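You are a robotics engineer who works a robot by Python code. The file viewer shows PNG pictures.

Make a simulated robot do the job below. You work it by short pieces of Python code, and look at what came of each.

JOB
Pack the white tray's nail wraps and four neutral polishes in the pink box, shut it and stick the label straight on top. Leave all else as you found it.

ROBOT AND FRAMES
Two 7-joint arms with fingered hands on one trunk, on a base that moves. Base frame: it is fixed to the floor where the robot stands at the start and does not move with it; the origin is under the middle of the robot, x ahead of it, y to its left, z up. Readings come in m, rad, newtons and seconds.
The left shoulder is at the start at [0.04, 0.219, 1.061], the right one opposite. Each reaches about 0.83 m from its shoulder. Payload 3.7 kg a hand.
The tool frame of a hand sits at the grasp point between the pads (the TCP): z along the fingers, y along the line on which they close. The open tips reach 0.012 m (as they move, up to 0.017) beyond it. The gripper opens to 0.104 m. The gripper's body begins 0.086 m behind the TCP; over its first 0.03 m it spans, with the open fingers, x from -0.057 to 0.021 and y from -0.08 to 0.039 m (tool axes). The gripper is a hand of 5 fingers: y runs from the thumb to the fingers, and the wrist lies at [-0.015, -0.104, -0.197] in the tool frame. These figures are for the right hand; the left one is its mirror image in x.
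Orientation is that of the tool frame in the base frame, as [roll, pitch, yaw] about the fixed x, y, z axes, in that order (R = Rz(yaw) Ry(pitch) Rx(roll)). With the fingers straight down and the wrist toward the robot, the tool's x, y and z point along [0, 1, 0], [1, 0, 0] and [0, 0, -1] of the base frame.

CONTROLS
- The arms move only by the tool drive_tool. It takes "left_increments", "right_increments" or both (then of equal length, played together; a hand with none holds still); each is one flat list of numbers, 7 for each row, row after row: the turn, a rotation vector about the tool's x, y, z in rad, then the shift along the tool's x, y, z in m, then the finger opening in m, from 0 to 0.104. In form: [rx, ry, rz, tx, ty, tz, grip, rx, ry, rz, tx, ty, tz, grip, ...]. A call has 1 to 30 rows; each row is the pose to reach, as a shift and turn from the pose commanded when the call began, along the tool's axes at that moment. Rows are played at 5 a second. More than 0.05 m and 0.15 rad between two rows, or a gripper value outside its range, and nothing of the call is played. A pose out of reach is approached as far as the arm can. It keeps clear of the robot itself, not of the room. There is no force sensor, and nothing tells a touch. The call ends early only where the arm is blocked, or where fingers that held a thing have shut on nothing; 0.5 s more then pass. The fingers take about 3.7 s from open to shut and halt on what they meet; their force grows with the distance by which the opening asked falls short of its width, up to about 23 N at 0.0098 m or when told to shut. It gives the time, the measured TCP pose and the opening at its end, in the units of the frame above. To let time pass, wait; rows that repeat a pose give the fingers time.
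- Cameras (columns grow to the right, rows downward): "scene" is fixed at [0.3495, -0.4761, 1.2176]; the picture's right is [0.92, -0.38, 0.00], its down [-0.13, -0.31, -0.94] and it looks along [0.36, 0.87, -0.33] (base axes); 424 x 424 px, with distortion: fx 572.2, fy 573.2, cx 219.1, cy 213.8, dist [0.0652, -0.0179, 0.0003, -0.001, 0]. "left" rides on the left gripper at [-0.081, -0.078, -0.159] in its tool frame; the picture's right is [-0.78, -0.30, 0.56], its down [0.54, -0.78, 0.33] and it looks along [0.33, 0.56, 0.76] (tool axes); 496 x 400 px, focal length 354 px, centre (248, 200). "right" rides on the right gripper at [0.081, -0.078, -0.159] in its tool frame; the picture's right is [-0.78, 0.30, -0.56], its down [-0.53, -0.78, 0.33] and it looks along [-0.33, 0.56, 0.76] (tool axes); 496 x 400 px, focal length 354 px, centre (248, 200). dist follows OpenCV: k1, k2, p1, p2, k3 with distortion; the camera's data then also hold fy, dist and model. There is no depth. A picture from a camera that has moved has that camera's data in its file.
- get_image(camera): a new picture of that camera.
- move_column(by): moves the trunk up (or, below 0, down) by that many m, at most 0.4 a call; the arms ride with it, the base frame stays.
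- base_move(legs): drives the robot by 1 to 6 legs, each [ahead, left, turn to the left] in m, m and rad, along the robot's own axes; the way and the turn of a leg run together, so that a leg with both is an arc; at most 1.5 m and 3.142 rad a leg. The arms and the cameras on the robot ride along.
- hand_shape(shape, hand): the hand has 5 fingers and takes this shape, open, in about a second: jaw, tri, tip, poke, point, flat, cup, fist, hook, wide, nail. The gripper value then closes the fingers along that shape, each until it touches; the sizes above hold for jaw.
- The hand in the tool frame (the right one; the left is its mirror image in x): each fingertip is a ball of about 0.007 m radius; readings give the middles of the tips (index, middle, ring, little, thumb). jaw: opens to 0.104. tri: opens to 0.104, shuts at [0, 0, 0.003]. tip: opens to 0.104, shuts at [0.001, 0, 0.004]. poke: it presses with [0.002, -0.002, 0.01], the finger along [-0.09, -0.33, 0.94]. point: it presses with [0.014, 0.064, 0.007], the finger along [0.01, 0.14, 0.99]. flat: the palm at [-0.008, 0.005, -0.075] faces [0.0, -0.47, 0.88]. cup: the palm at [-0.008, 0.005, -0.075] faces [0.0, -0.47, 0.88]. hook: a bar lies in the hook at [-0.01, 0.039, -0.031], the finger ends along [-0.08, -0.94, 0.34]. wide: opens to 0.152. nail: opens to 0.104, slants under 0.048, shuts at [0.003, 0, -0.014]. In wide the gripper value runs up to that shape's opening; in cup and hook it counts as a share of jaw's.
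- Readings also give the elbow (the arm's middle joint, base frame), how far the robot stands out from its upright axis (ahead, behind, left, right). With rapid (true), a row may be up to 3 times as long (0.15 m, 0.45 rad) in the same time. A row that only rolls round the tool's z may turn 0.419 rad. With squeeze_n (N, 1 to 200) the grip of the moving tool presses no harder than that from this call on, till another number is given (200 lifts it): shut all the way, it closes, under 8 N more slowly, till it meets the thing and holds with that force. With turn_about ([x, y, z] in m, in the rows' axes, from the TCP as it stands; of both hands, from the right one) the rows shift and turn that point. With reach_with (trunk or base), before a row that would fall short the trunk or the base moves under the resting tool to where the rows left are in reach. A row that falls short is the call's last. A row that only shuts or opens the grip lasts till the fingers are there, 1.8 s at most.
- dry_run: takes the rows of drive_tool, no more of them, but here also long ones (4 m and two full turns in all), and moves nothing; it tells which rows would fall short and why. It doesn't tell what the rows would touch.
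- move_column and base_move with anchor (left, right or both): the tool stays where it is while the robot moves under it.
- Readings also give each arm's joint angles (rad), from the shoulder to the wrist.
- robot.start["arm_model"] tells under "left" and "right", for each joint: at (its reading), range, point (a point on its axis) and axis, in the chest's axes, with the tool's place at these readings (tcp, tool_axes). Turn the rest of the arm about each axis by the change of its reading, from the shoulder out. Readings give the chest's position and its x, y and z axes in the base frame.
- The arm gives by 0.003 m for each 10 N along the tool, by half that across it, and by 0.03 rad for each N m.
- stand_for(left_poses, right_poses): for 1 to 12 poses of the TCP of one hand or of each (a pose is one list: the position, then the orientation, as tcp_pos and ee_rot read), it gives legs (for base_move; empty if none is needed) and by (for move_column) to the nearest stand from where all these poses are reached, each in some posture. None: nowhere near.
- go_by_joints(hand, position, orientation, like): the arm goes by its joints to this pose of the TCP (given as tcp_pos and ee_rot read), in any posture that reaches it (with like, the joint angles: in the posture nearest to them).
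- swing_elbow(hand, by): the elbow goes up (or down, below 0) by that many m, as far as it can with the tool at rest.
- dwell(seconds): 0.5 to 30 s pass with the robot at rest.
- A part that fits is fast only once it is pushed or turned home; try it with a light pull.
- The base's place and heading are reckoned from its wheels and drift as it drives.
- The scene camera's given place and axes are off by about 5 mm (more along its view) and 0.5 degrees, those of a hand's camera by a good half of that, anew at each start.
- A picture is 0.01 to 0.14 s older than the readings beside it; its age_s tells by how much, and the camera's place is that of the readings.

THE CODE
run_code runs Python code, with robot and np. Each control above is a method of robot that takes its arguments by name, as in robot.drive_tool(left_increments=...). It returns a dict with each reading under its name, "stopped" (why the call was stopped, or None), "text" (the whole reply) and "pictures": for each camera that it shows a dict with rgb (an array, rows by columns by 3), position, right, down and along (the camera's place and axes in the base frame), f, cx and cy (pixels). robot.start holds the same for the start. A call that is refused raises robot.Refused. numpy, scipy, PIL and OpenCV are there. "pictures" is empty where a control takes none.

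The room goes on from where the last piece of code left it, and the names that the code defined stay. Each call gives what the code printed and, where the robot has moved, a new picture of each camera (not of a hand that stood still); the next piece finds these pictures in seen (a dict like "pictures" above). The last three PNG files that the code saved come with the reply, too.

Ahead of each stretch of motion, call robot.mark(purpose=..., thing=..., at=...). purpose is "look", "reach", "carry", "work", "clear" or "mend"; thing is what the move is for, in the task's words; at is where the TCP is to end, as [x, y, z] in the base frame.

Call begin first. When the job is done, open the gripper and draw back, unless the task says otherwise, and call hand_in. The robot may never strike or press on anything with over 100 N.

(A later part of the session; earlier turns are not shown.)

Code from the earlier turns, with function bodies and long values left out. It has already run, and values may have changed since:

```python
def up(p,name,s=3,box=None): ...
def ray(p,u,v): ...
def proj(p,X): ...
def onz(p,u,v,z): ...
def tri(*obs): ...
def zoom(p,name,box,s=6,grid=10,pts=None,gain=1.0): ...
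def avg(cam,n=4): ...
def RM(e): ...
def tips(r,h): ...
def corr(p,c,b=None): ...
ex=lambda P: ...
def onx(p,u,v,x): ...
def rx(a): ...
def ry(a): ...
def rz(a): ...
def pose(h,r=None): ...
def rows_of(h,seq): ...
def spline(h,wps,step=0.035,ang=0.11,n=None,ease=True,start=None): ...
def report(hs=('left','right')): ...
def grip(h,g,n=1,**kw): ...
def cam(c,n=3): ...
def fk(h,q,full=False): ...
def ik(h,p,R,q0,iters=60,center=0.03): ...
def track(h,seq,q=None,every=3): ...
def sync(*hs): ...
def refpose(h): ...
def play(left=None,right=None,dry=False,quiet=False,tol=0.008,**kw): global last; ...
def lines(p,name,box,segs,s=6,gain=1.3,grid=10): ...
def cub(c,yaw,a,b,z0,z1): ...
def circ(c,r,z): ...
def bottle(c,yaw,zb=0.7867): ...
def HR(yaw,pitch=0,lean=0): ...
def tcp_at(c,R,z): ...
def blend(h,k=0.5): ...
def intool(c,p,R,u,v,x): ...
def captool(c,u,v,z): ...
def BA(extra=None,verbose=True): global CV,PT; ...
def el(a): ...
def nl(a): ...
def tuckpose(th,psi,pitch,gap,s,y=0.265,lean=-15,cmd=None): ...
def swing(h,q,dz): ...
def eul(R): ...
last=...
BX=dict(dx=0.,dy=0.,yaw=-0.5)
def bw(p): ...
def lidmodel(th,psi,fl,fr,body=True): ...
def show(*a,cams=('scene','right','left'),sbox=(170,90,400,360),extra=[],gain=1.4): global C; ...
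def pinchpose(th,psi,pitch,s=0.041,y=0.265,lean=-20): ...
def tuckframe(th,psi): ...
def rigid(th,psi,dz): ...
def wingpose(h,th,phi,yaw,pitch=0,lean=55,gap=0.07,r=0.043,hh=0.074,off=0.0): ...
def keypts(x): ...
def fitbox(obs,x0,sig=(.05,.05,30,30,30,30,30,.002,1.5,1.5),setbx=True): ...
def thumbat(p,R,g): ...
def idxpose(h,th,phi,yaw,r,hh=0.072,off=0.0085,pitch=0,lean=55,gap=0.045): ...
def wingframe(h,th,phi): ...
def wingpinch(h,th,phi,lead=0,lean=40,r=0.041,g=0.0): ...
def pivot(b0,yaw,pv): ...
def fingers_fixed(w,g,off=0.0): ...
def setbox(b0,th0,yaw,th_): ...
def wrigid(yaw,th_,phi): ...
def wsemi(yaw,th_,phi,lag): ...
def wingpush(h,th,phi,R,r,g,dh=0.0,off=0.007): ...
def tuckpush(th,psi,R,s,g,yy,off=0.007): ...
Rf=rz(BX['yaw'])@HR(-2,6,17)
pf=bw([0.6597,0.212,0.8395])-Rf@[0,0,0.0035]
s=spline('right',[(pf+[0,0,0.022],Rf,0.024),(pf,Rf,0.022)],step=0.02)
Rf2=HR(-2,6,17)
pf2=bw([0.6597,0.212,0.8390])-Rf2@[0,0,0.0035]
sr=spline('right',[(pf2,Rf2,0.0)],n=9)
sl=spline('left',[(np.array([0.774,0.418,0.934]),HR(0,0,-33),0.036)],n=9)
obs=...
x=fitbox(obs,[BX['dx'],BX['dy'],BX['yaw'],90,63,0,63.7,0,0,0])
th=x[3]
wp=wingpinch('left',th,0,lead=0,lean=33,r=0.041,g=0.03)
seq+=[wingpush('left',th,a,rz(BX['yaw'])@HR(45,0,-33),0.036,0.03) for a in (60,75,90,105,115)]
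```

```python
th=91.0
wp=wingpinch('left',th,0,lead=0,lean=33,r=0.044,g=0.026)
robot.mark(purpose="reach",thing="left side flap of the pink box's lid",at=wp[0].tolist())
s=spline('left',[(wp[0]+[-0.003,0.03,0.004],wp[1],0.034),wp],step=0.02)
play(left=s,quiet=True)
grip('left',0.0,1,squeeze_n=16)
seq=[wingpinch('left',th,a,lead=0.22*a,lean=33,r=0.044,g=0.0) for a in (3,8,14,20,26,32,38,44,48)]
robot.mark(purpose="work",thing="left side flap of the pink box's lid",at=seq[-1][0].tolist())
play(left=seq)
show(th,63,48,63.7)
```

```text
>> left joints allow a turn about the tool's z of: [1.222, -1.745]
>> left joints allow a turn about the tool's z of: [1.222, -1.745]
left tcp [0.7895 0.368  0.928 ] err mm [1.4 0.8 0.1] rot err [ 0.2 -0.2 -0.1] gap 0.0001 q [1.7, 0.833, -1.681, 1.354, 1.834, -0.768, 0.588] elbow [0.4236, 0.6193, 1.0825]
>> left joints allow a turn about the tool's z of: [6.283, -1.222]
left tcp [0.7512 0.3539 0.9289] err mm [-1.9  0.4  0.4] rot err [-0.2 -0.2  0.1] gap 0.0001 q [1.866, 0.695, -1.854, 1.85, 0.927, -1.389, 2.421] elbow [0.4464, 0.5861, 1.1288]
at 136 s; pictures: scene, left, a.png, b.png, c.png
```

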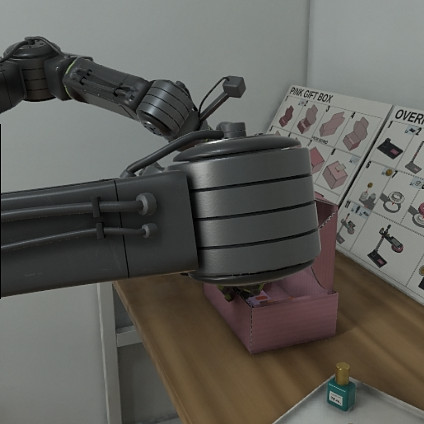

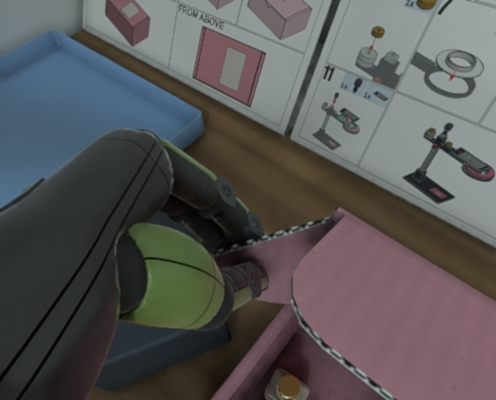

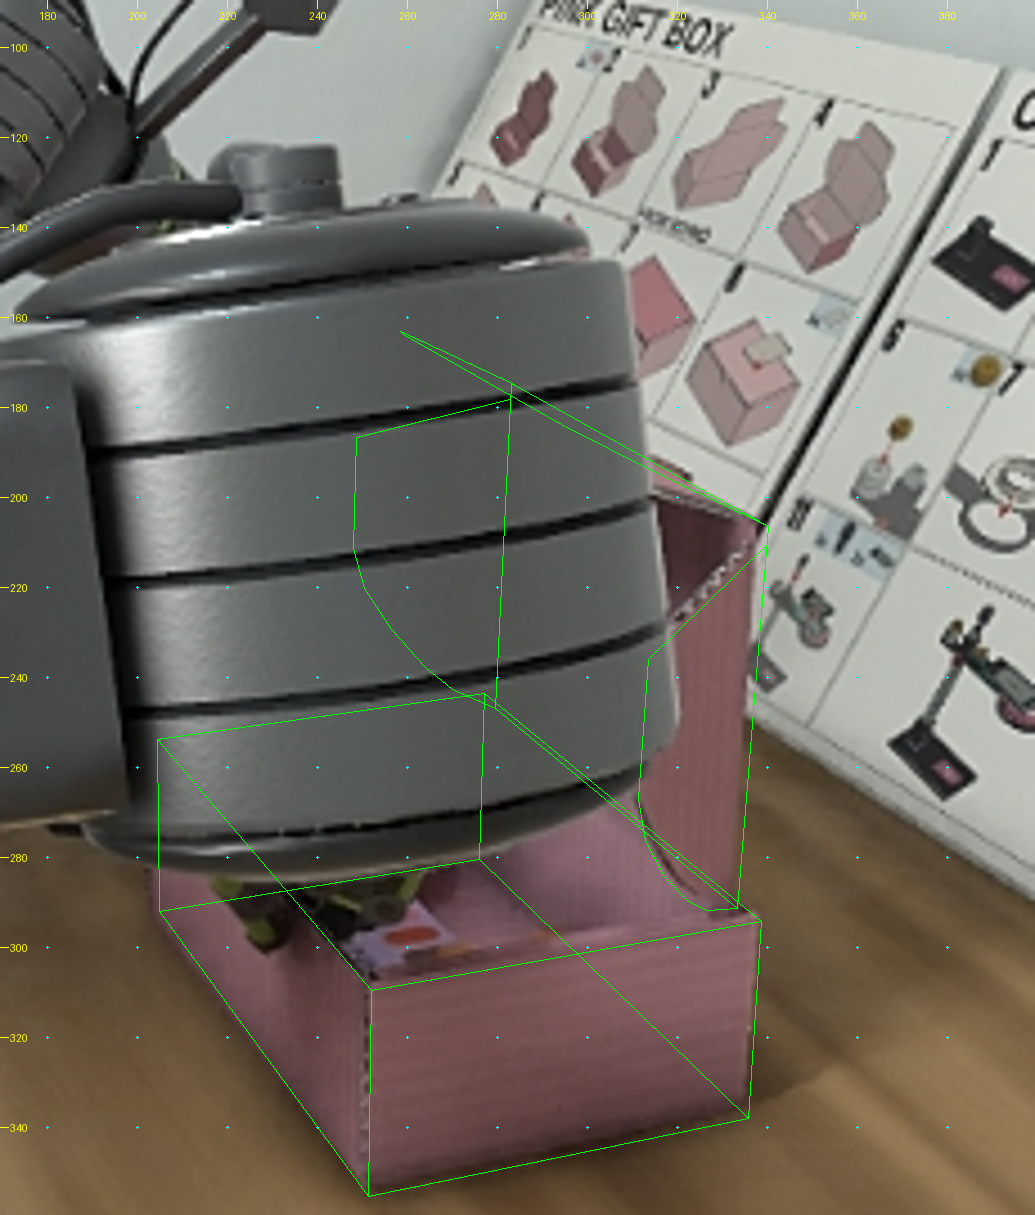

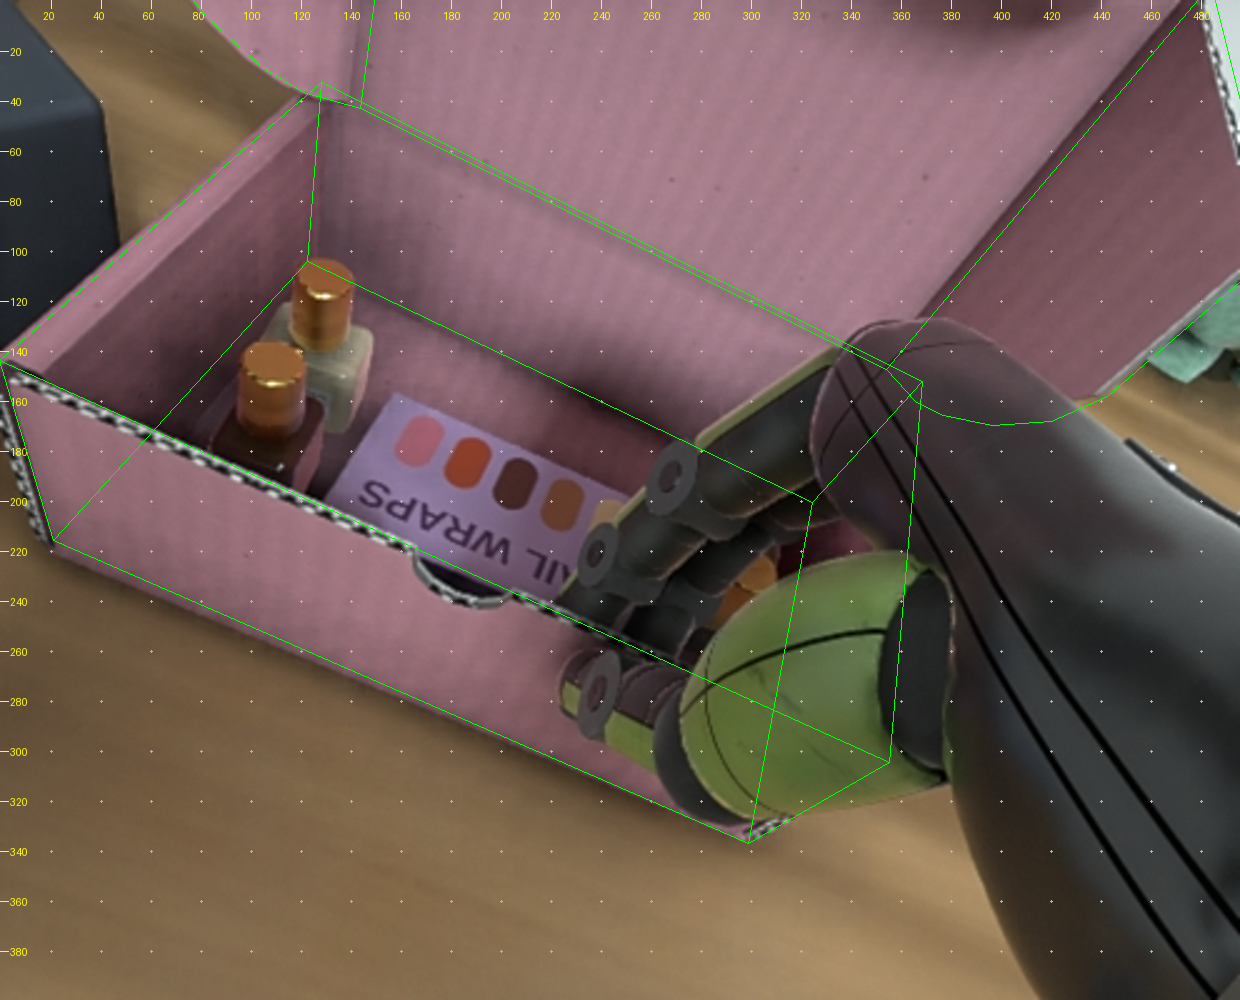

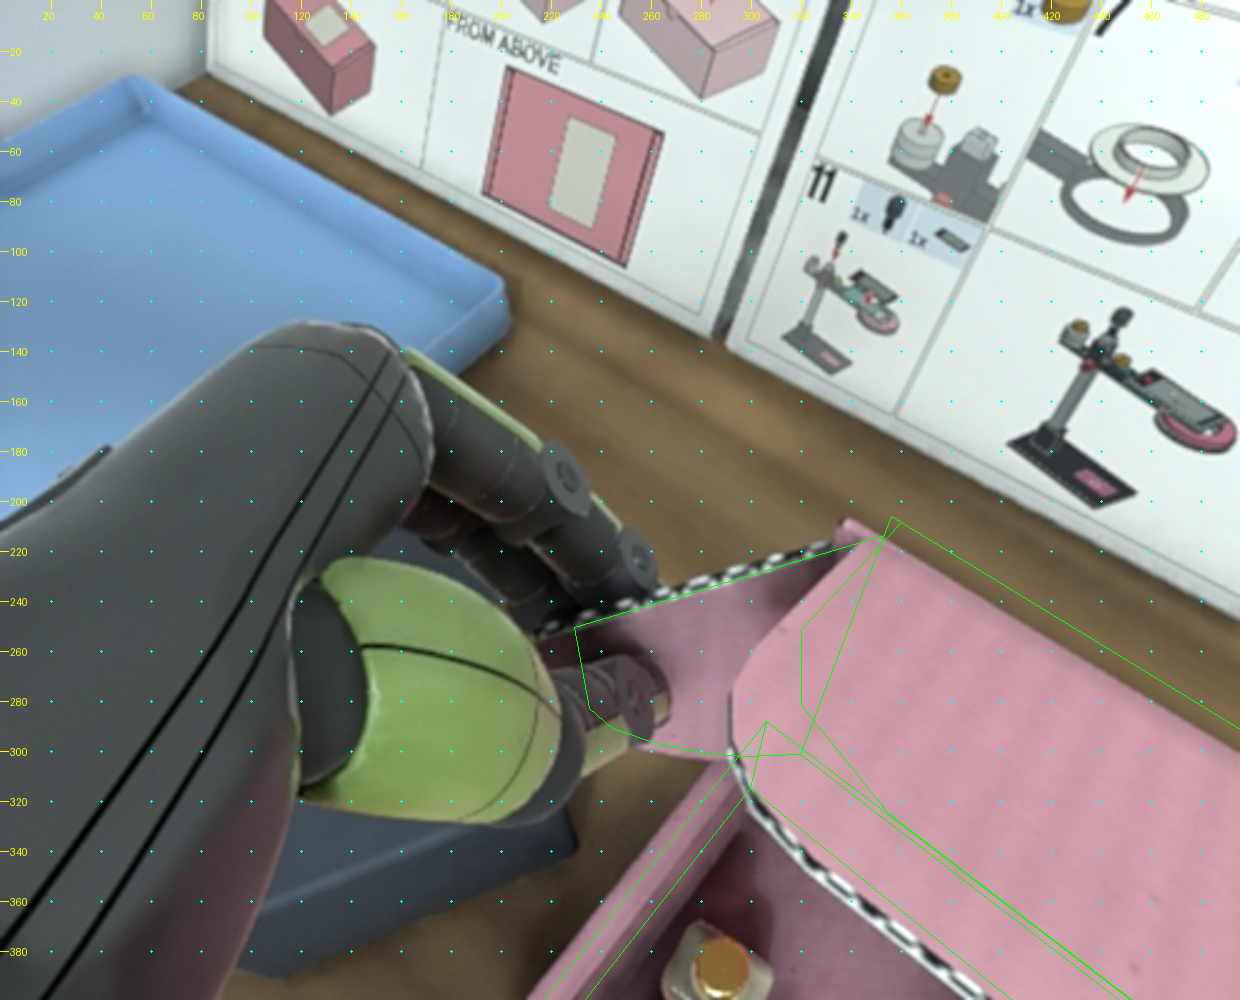

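```python
obs=[('right','FLt',(0,149)),('right','FLb',(18,217)),('right','nL',(165,220)),('right','nR',(205,238)),
('left','cL',(337,208)),('left','wL2',(213,253)),('left','tL',(306,333)),
('scene','FRt',(250,309)),('scene','FRb',(250,355)),('scene','BRt',(336,293)),('scene','cR',(336.5,205.5))]
x=fitbox(obs,[BX['dx'],BX['dy'],BX['yaw'],90,63,47,63.7,0,0,0])
def IDX(h,g): return np.array([0.009 if h=='right' else -0.009, g/2+0.007, 0.004])
def idxw(h,th,phi,R,r,hh,g,off=0.0075):
    sg=-1 if h=='right' else 1; c,F=wingframe(h,th,phi)
    return (c+F@[off,sg*r,hh-0.074]-R@IDX(h,g),R,g)
th=x[3]; c,F=wingframe('left',th,x[5]); print('tips in wing frame',(tips(last,'left')-c)@F)
```

```text
{'dx': -0.0068, 'dy': -0.0075, 'yaw': -2.6626, 'th': 89.5216, 'psi': 68.8309, 'fl': 47.0549, 'fr': 63.7, 'dz': -0.0012, 'ra': -2.3641, 'rb': -0.2289}
[-4.   1.2  4.8  4.  -5.3 -2.6 -2.  -2.4 -3.2  0.8  3.4 -0.2  4.2  2.1  1.3 -2.   1.7 -1.4  1.9 -1.7 -1.7 -2.3]
tips in wing frame [[ 0.0072  0.0396  0.0054]
 [ 0.0062  0.0537 -0.0044]
 [-0.0146  0.0997  0.0476]
 [-0.0191  0.112   0.0446]
 [-0.0063  0.0446  0.0005]]
at 136 s; pictures: none, as the robot has not moved
```

```python
th=89.7
seq=[]
for a,yw,g in [(49,58,0.008),(53,56,0.016),(59,53,0.022),(66,50,0.028),(74,47,0.034),(82,44,0.039),(90,42,0.044),(98,40,0.046),(105,39,0.046),(111,38,0.046),(115,38,0.046)]:
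    r=0.0396-0.007*np.radians((a-yw)+11)*0.6
    seq.append(idxw('left',th,a,rz(BX['yaw'])@HR(yw,0,-33),r,0.0794,g,off=0.007))
print(np.round([s[0] for s in seq],4))
robot.mark(purpose="work",thing="left side flap of the pink box's lid",at=seq[-1][0].tolist())
play(left=seq)
show(th,66,112,63.7)
```

```text
[[0.7457 0.3502 0.9287]
 [0.7414 0.3455 0.9287]
 [0.7367 0.3409 0.9287]
 [0.7318 0.3357 0.9287]
 [0.7271 0.33   0.9287]
 [0.7233 0.3248 0.9287]
 [0.7202 0.3192 0.9287]
 [0.7189 0.3147 0.9287]
 [0.7191 0.3111 0.9287]
 [0.7197 0.3081 0.9287]
 [0.7203 0.3059 0.9287]]
>> left joints allow a turn about the tool's z of: [6.283, -1.571]
left tcp [0.7216 0.3064 0.9302] err mm [1.3 0.5 1.5] rot err [ 0.1 -0.3  0. ] gap 0.0472 q [1.887, 0.763, -1.864, 1.981, 0.913, -1.168, 2.231] elbow [0.4331, 0.6005, 1.1291]
at 139 s; pictures: scene, left, a.png, b.png, c.png
```

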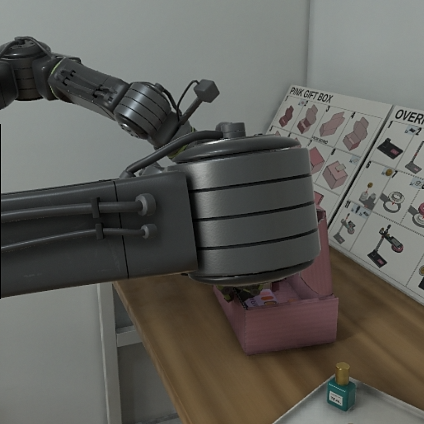

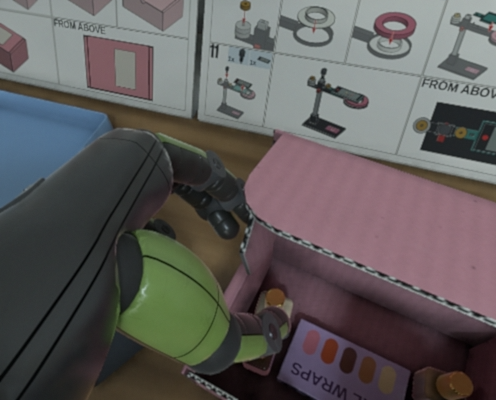

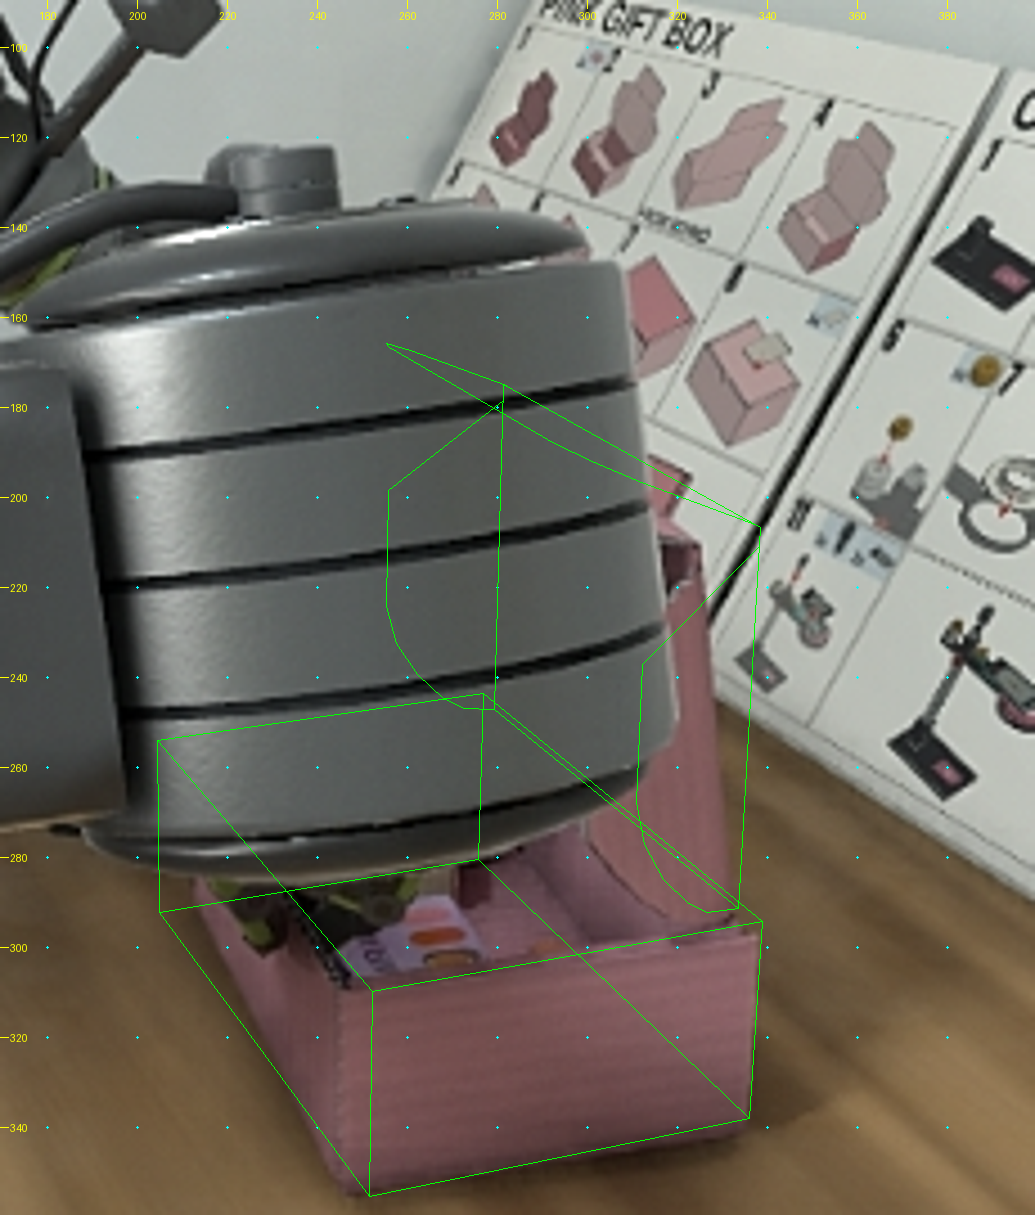

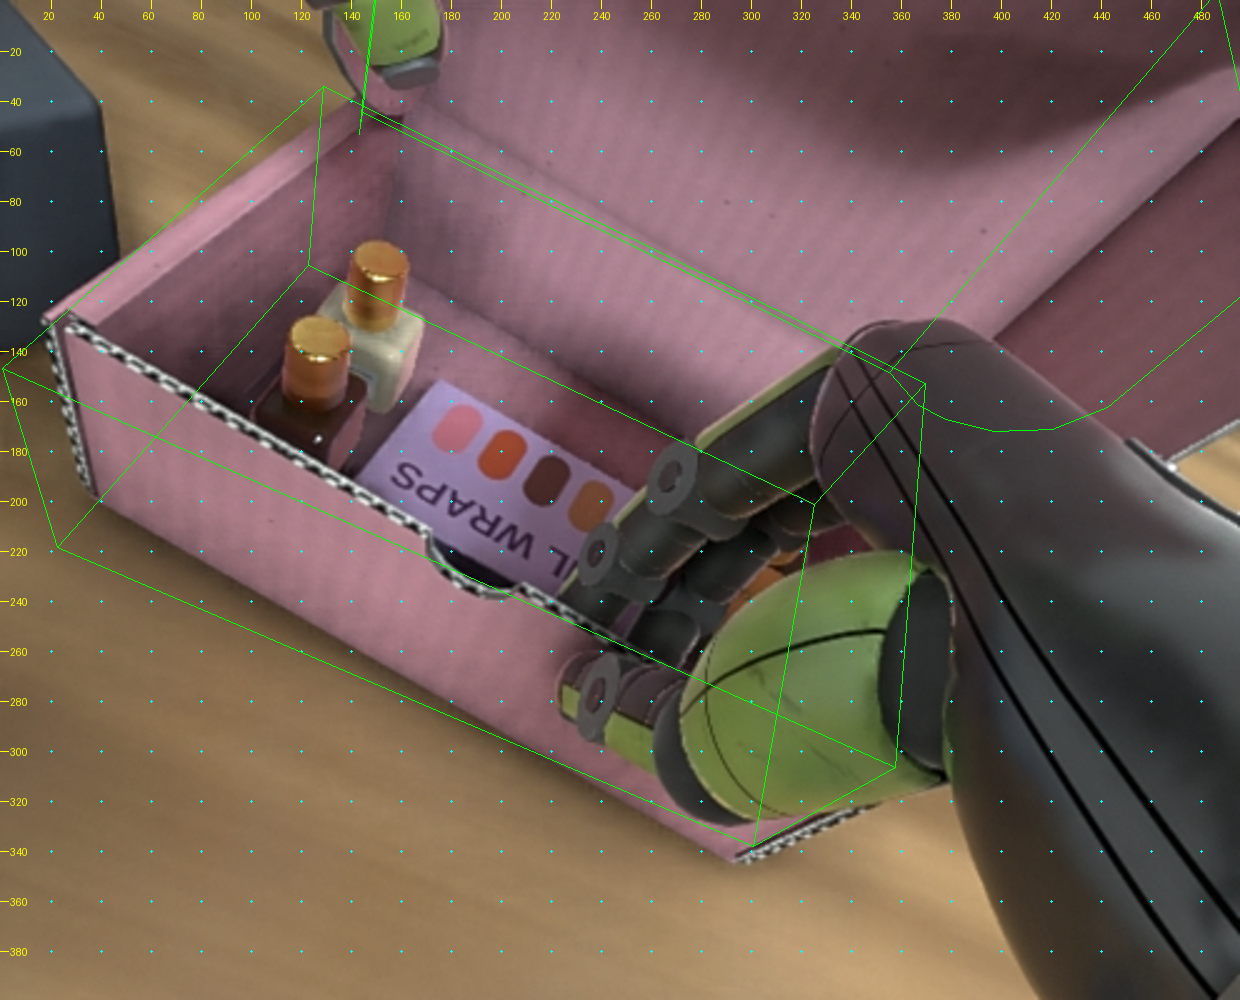

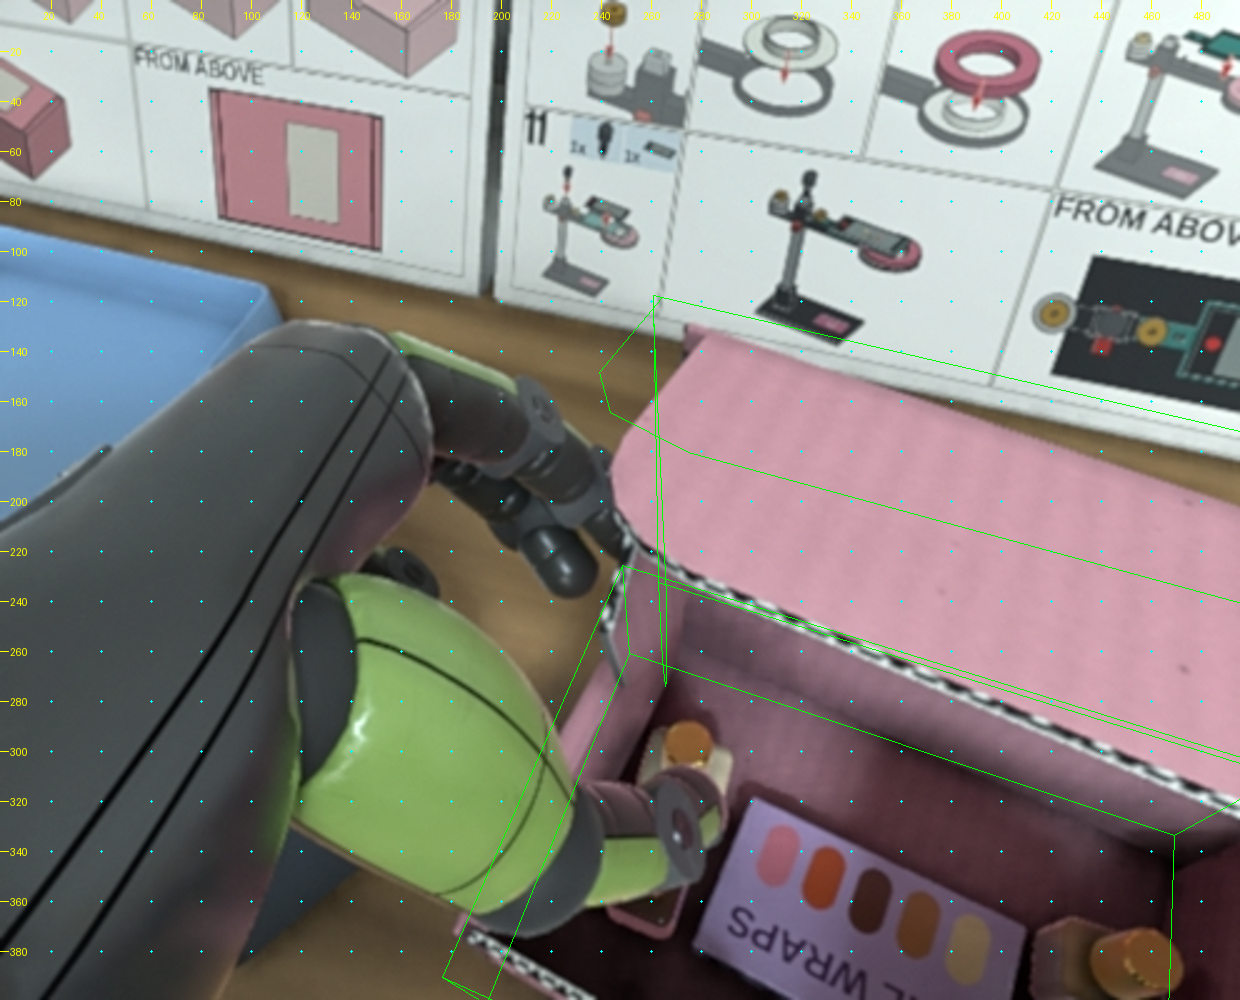

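```python
obs=[('right','FLt',(17,127)),('right','FLb',(36,196)),('right','nL',(171,213)),('right','nR',(208,235)),('right','FRt',(292,345)),
('left','cL',(274,130)),('left','wL2',(241,250)),('left','wL1',(248,273)),('left','FLt',(182,372)),
('scene','FRt',(244,309)),('scene','FRb',(244.5,354)),('scene','BRt',(338,297)),('scene','BRb',(335,341)),('scene','cR',(324.5,210))]
x=fitbox(obs,[BX['dx'],BX['dy'],-9,82,66,100,63.7,0,0,0])
c,F=wingframe('left',x[3],x[5]); print('tips in wing frame',(tips(last,'left')-c)@F)
show(x[3],66,x[5],63.7)
```

```text
{'dx': 0.0034, 'dy': -0.0079, 'yaw': -11.1149, 'th': 86.1106, 'psi': 66.0, 'fl': 96.0791, 'fr': 63.7, 'dz': -0.0035, 'ra': 2.6173, 'rb': -7.2403}
[ -3.    3.9   1.4  -6.  -17.3   5.2 -16.8   7.2  32.  -15.3   6.6   0.6  -0.2   1.5   0.7  -3.   -0.4 -10.4  -3.   10.4   1.8   8.   -4.4   2.5
   0.8   0.8  -6.    4.4]
tips in wing frame [[ 0.001   0.048   0.0083]
 [ 0.0125  0.0604  0.0021]
 [ 0.0225  0.1151  0.0458]
 [ 0.033   0.1242  0.046 ]
 [-0.0335  0.1006  0.0091]]
at 139 s; pictures: a.png, b.png, c.png
```

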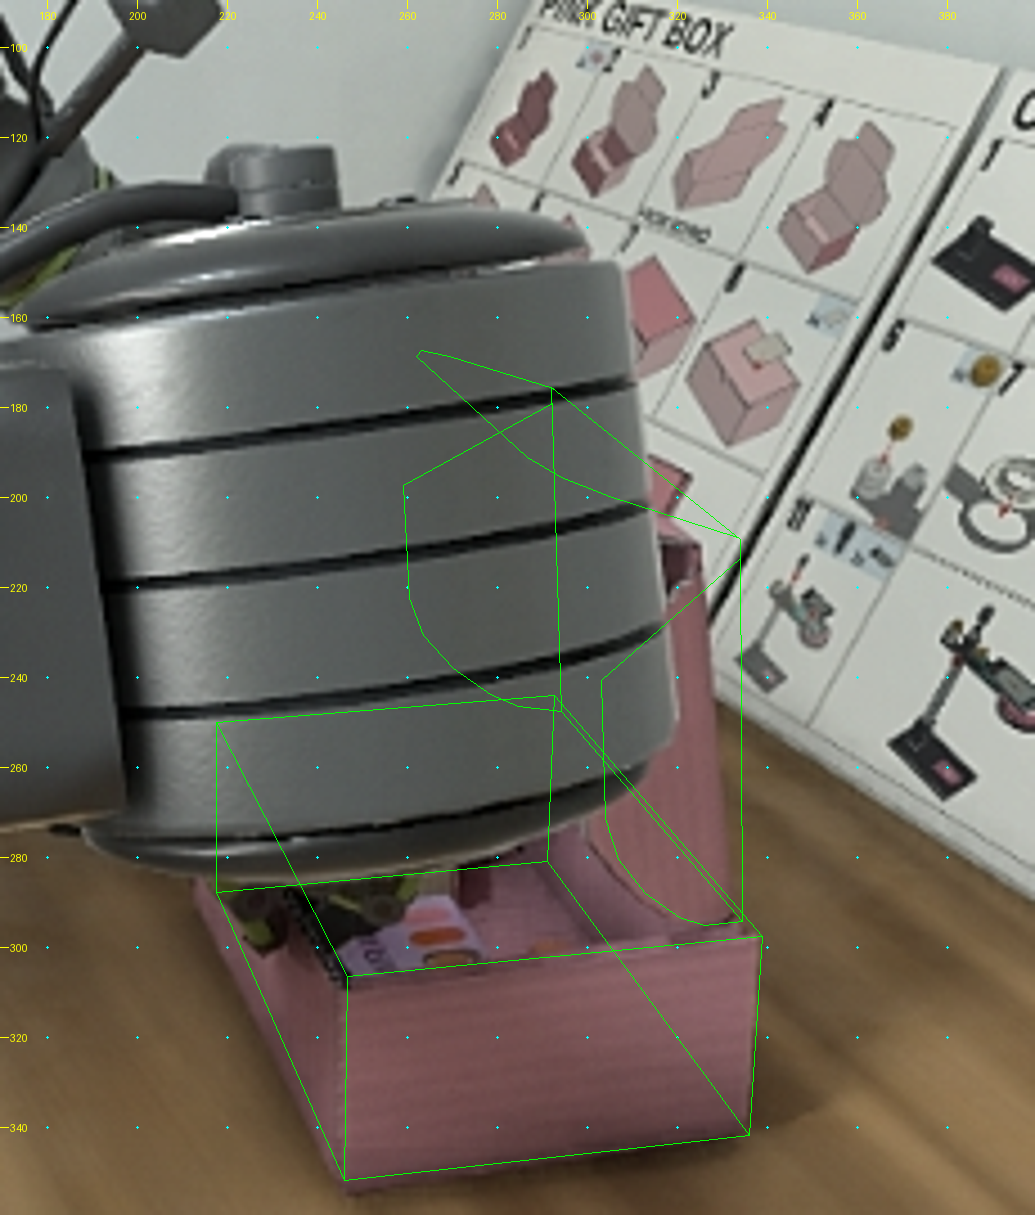

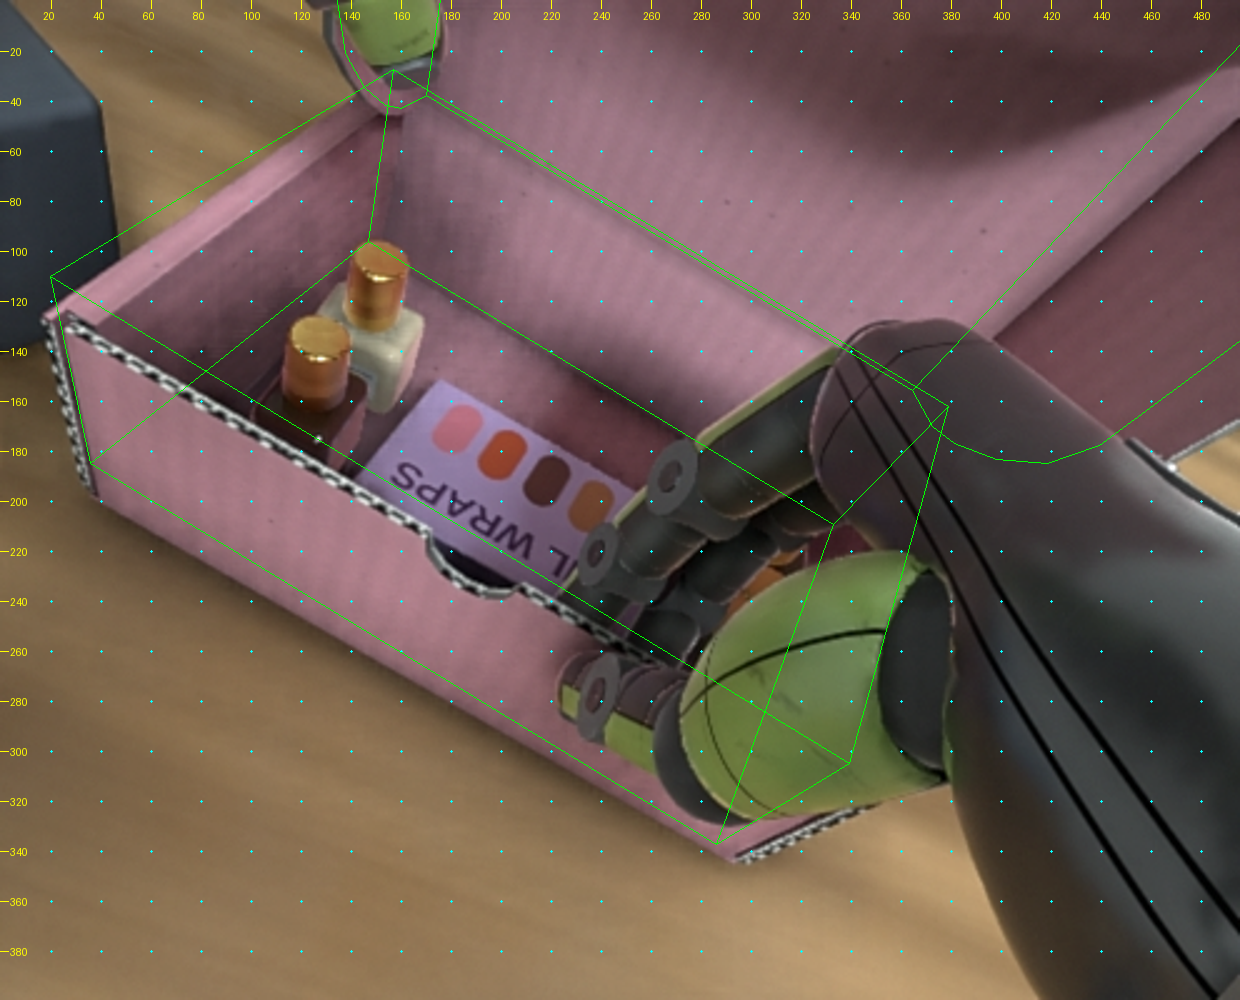

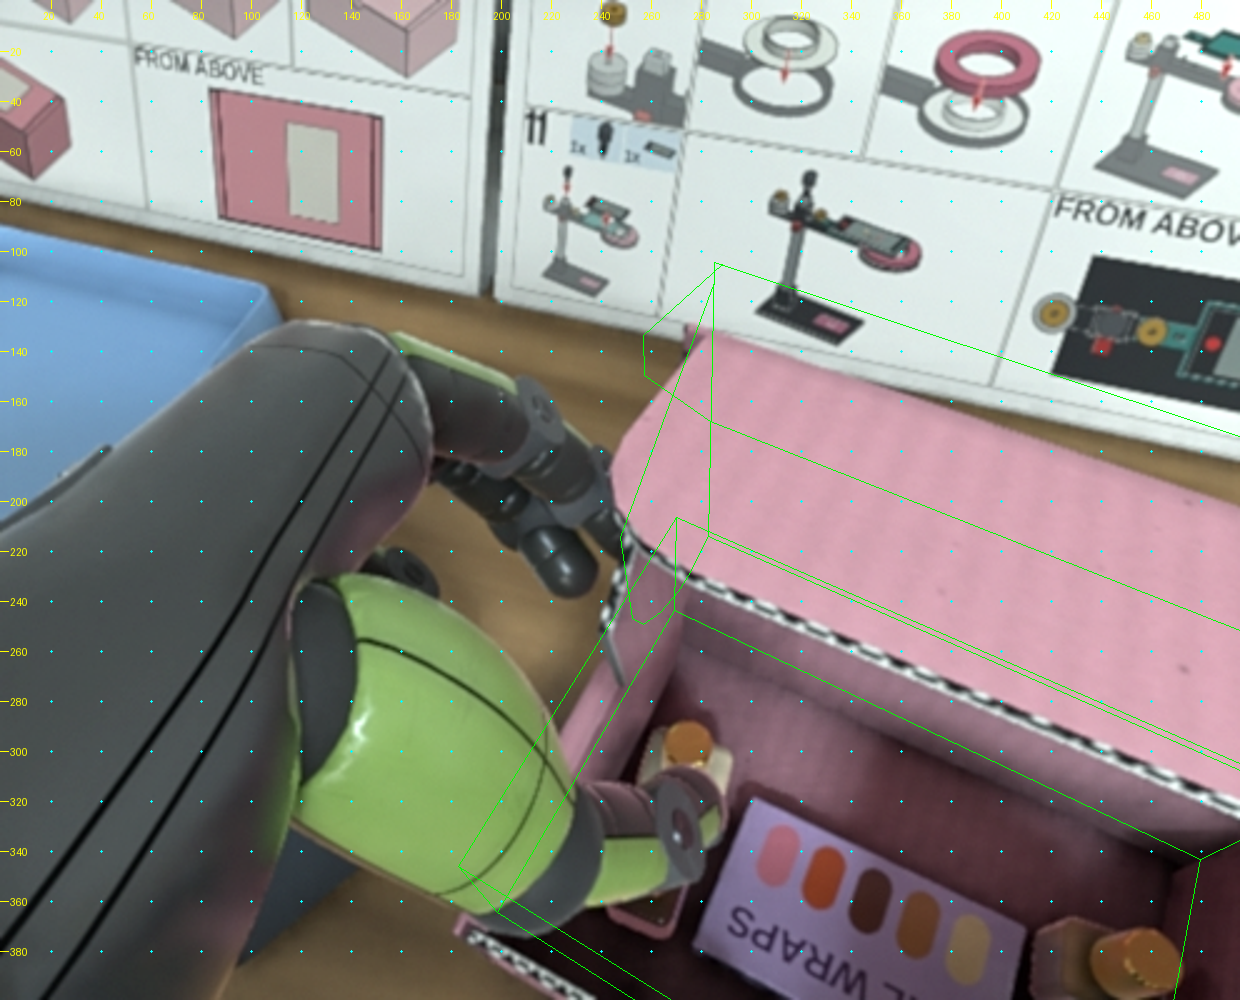

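```python
obs[4]=('right','FRb',(292,345))
x=fitbox(obs,[BX['dx'],BX['dy'],-9,82,66,100,63.7,0,0,0],sig=(.05,.05,30,30,30,30,30,.001,.5,.5))
c,F=wingframe('left',x[3],x[5]); print('tips in wing frame',(tips(last,'left')-c)@F)
show(x[3],68,x[5],63.7)
```

```text
{'dx': -0.0036, 'dy': -0.0121, 'yaw': -8.6563, 'th': 81.6795, 'psi': 66.0, 'fl': 95.0641, 'fr': 63.7, 'dz': 0.0024, 'ra': 0.6415, 'rb': -1.1647}
[-1.5  0.4 -2.   3.2 -3.7 -1.3  0.  -0.2  3.3  0.9  2.   0.4 -0.7  0.9  0.9 -1.   1.4 -3.2  2.   1.   1.8  1.3 -0.1  0.2  0.7  0.2 -0.2  0.6]
tips in wing frame [[ 0.0034  0.0314  0.0103]
 [ 0.0152  0.0439  0.0052]
 [ 0.0264  0.0949  0.053 ]
 [ 0.0371  0.1037  0.0538]
 [-0.0299  0.0847  0.0151]]
at 139 s; pictures: a.png, b.png, c.png
```

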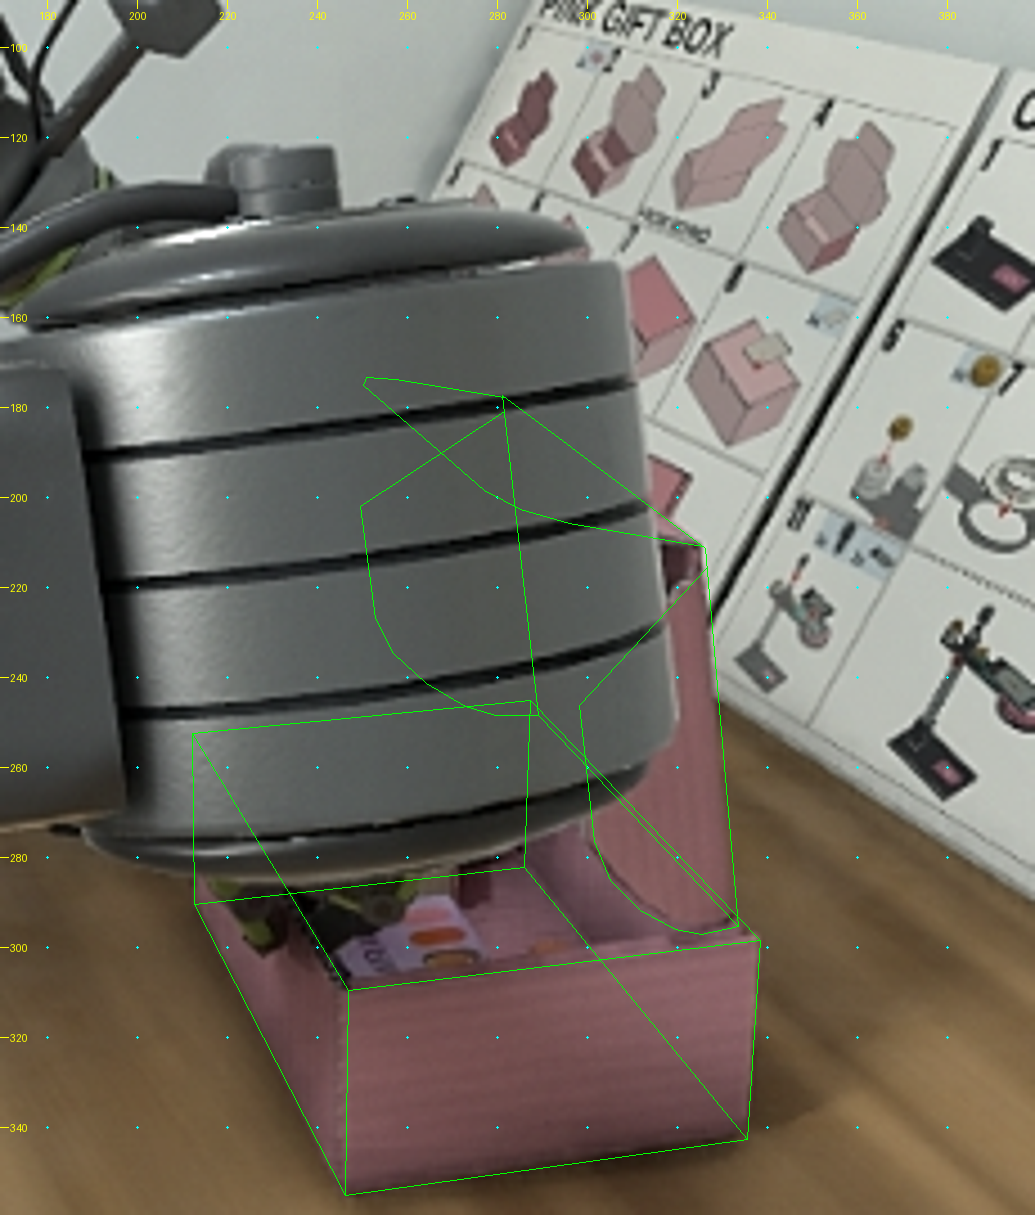

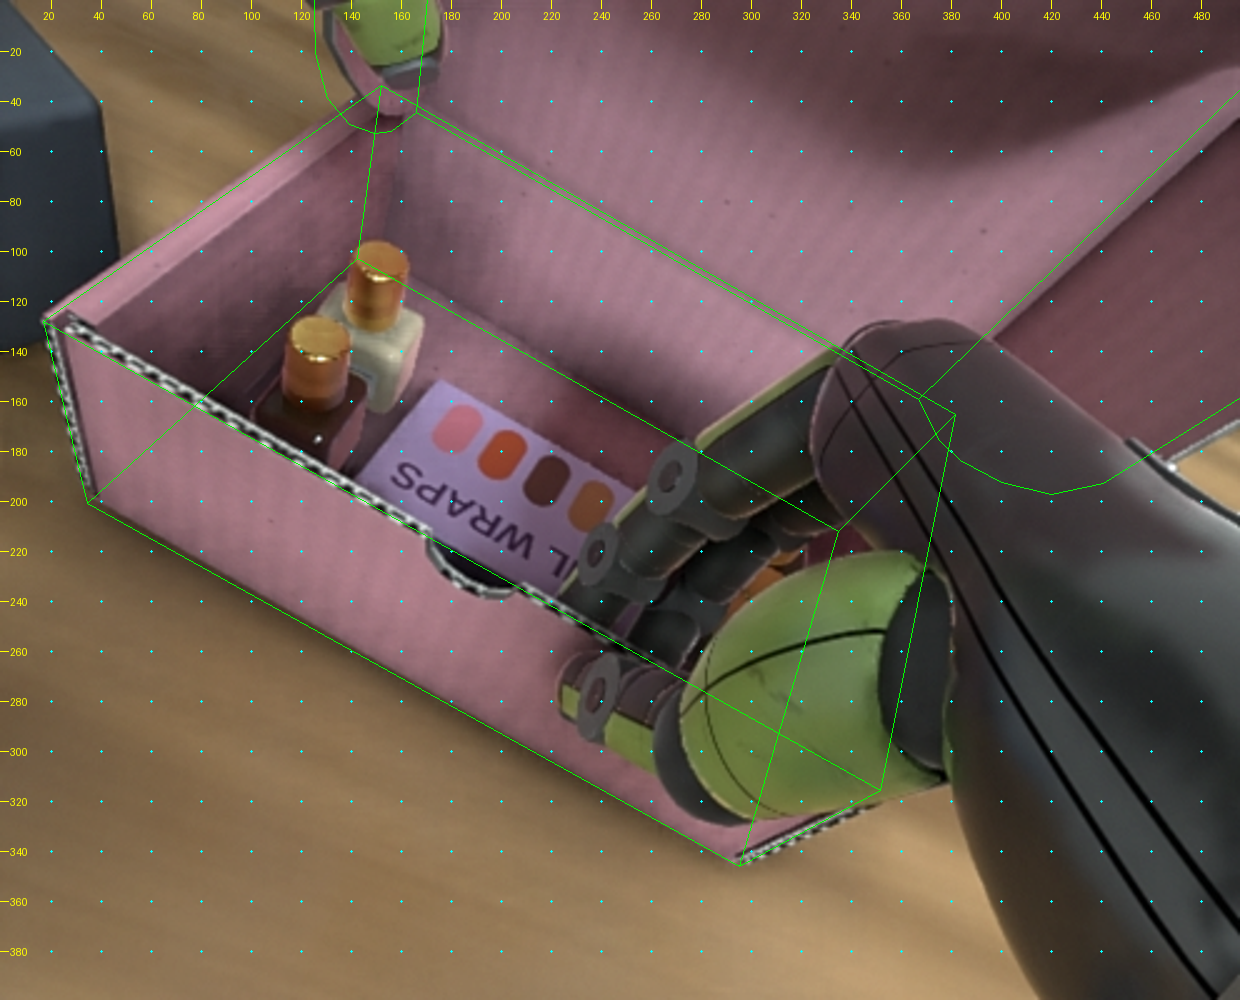

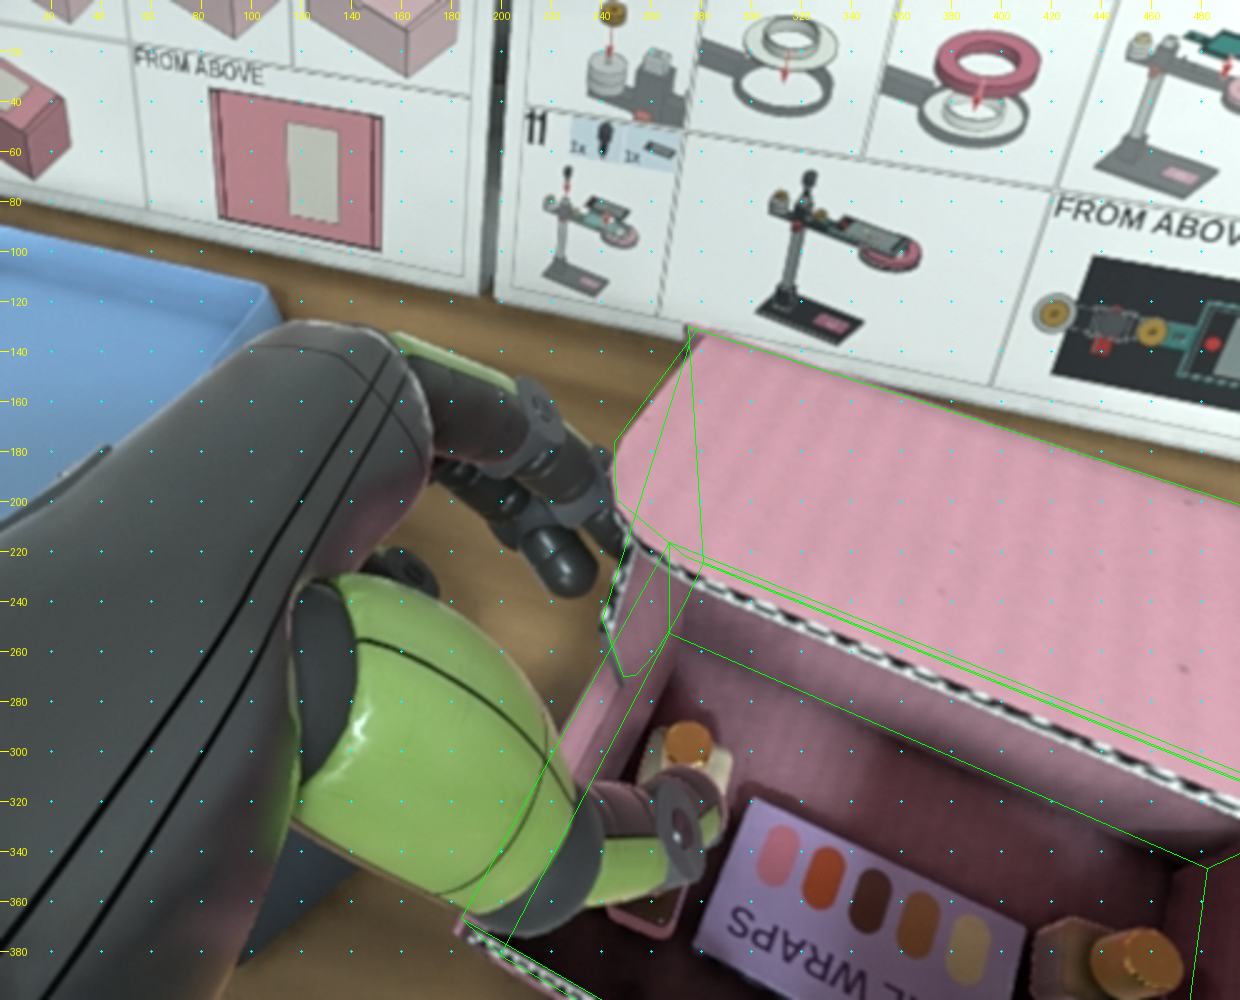

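```python
B1=dict(BX); B2=dict(dx=-0.010,dy=-0.005,yaw=0.0)
seq=[];sr=[]
N=9
for i in range(1,N+1):
    t=i/N; t=t-0.5*np.sin(2*np.pi*t)/(2*np.pi)
    BX.update({k:B1[k]+(B2[k]-B1[k])*t for k in B1})
    u=np.clip((t-0.8)/0.2,0,1)
    seq.append(idxw('left',82+4*t,102-58*t,HR(35.3-5.3*t,0,-33+3*t),0.0314+0.003*t-0.005*u,0.0843+0.007*u,0.046+0.042*t,off=0.007+0.003*u))
    sr.append((pf2,rz(3*t)@Rf2,0.0))
print(np.round([s[0] for s in seq],4))
robot.mark(purpose="work",thing="left side flap of the pink box's lid",at=seq[-1][0].tolist())
play(left=seq,right=sr)
show(86,68,50,63.7)
```

```text
[[0.7209 0.3088 0.9287]
 [0.7186 0.3117 0.929 ]
 [0.7156 0.3158 0.9294]
 [0.7122 0.3211 0.9301]
 [0.709  0.3266 0.9309]
 [0.7065 0.3316 0.9316]
 [0.7063 0.3351 0.9342]
 [0.7075 0.337  0.9377]
 [0.7084 0.3381 0.9401]]
>> left joints allow a turn about the tool's z of: [0.873, -2.269]
>> right joints allow a turn about the tool's z of: [5.061, -2.269]
left tcp [0.7085 0.3366 0.9391] err mm [ 0.1 -1.5 -1. ] rot err [-0.2 -0.4 -0.2] gap 0.0901 q [1.927, 0.883, -1.859, 2.005, 1.009, -1.101, 2.005] elbow [0.4051, 0.6301, 1.1301]
right tcp [0.6508 0.2059 0.8441] err mm [ 1.5 -0.1  1.8] rot err [-0.2  0.1 -0.3] gap 0.0006 q [1.714, 0.408, -1.874, 1.97, -2.382, 1.112, -1.211] elbow [0.4971, -0.1525, 1.0965]
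at 141 s; pictures: scene, left, a.png, b.png, c.png
```

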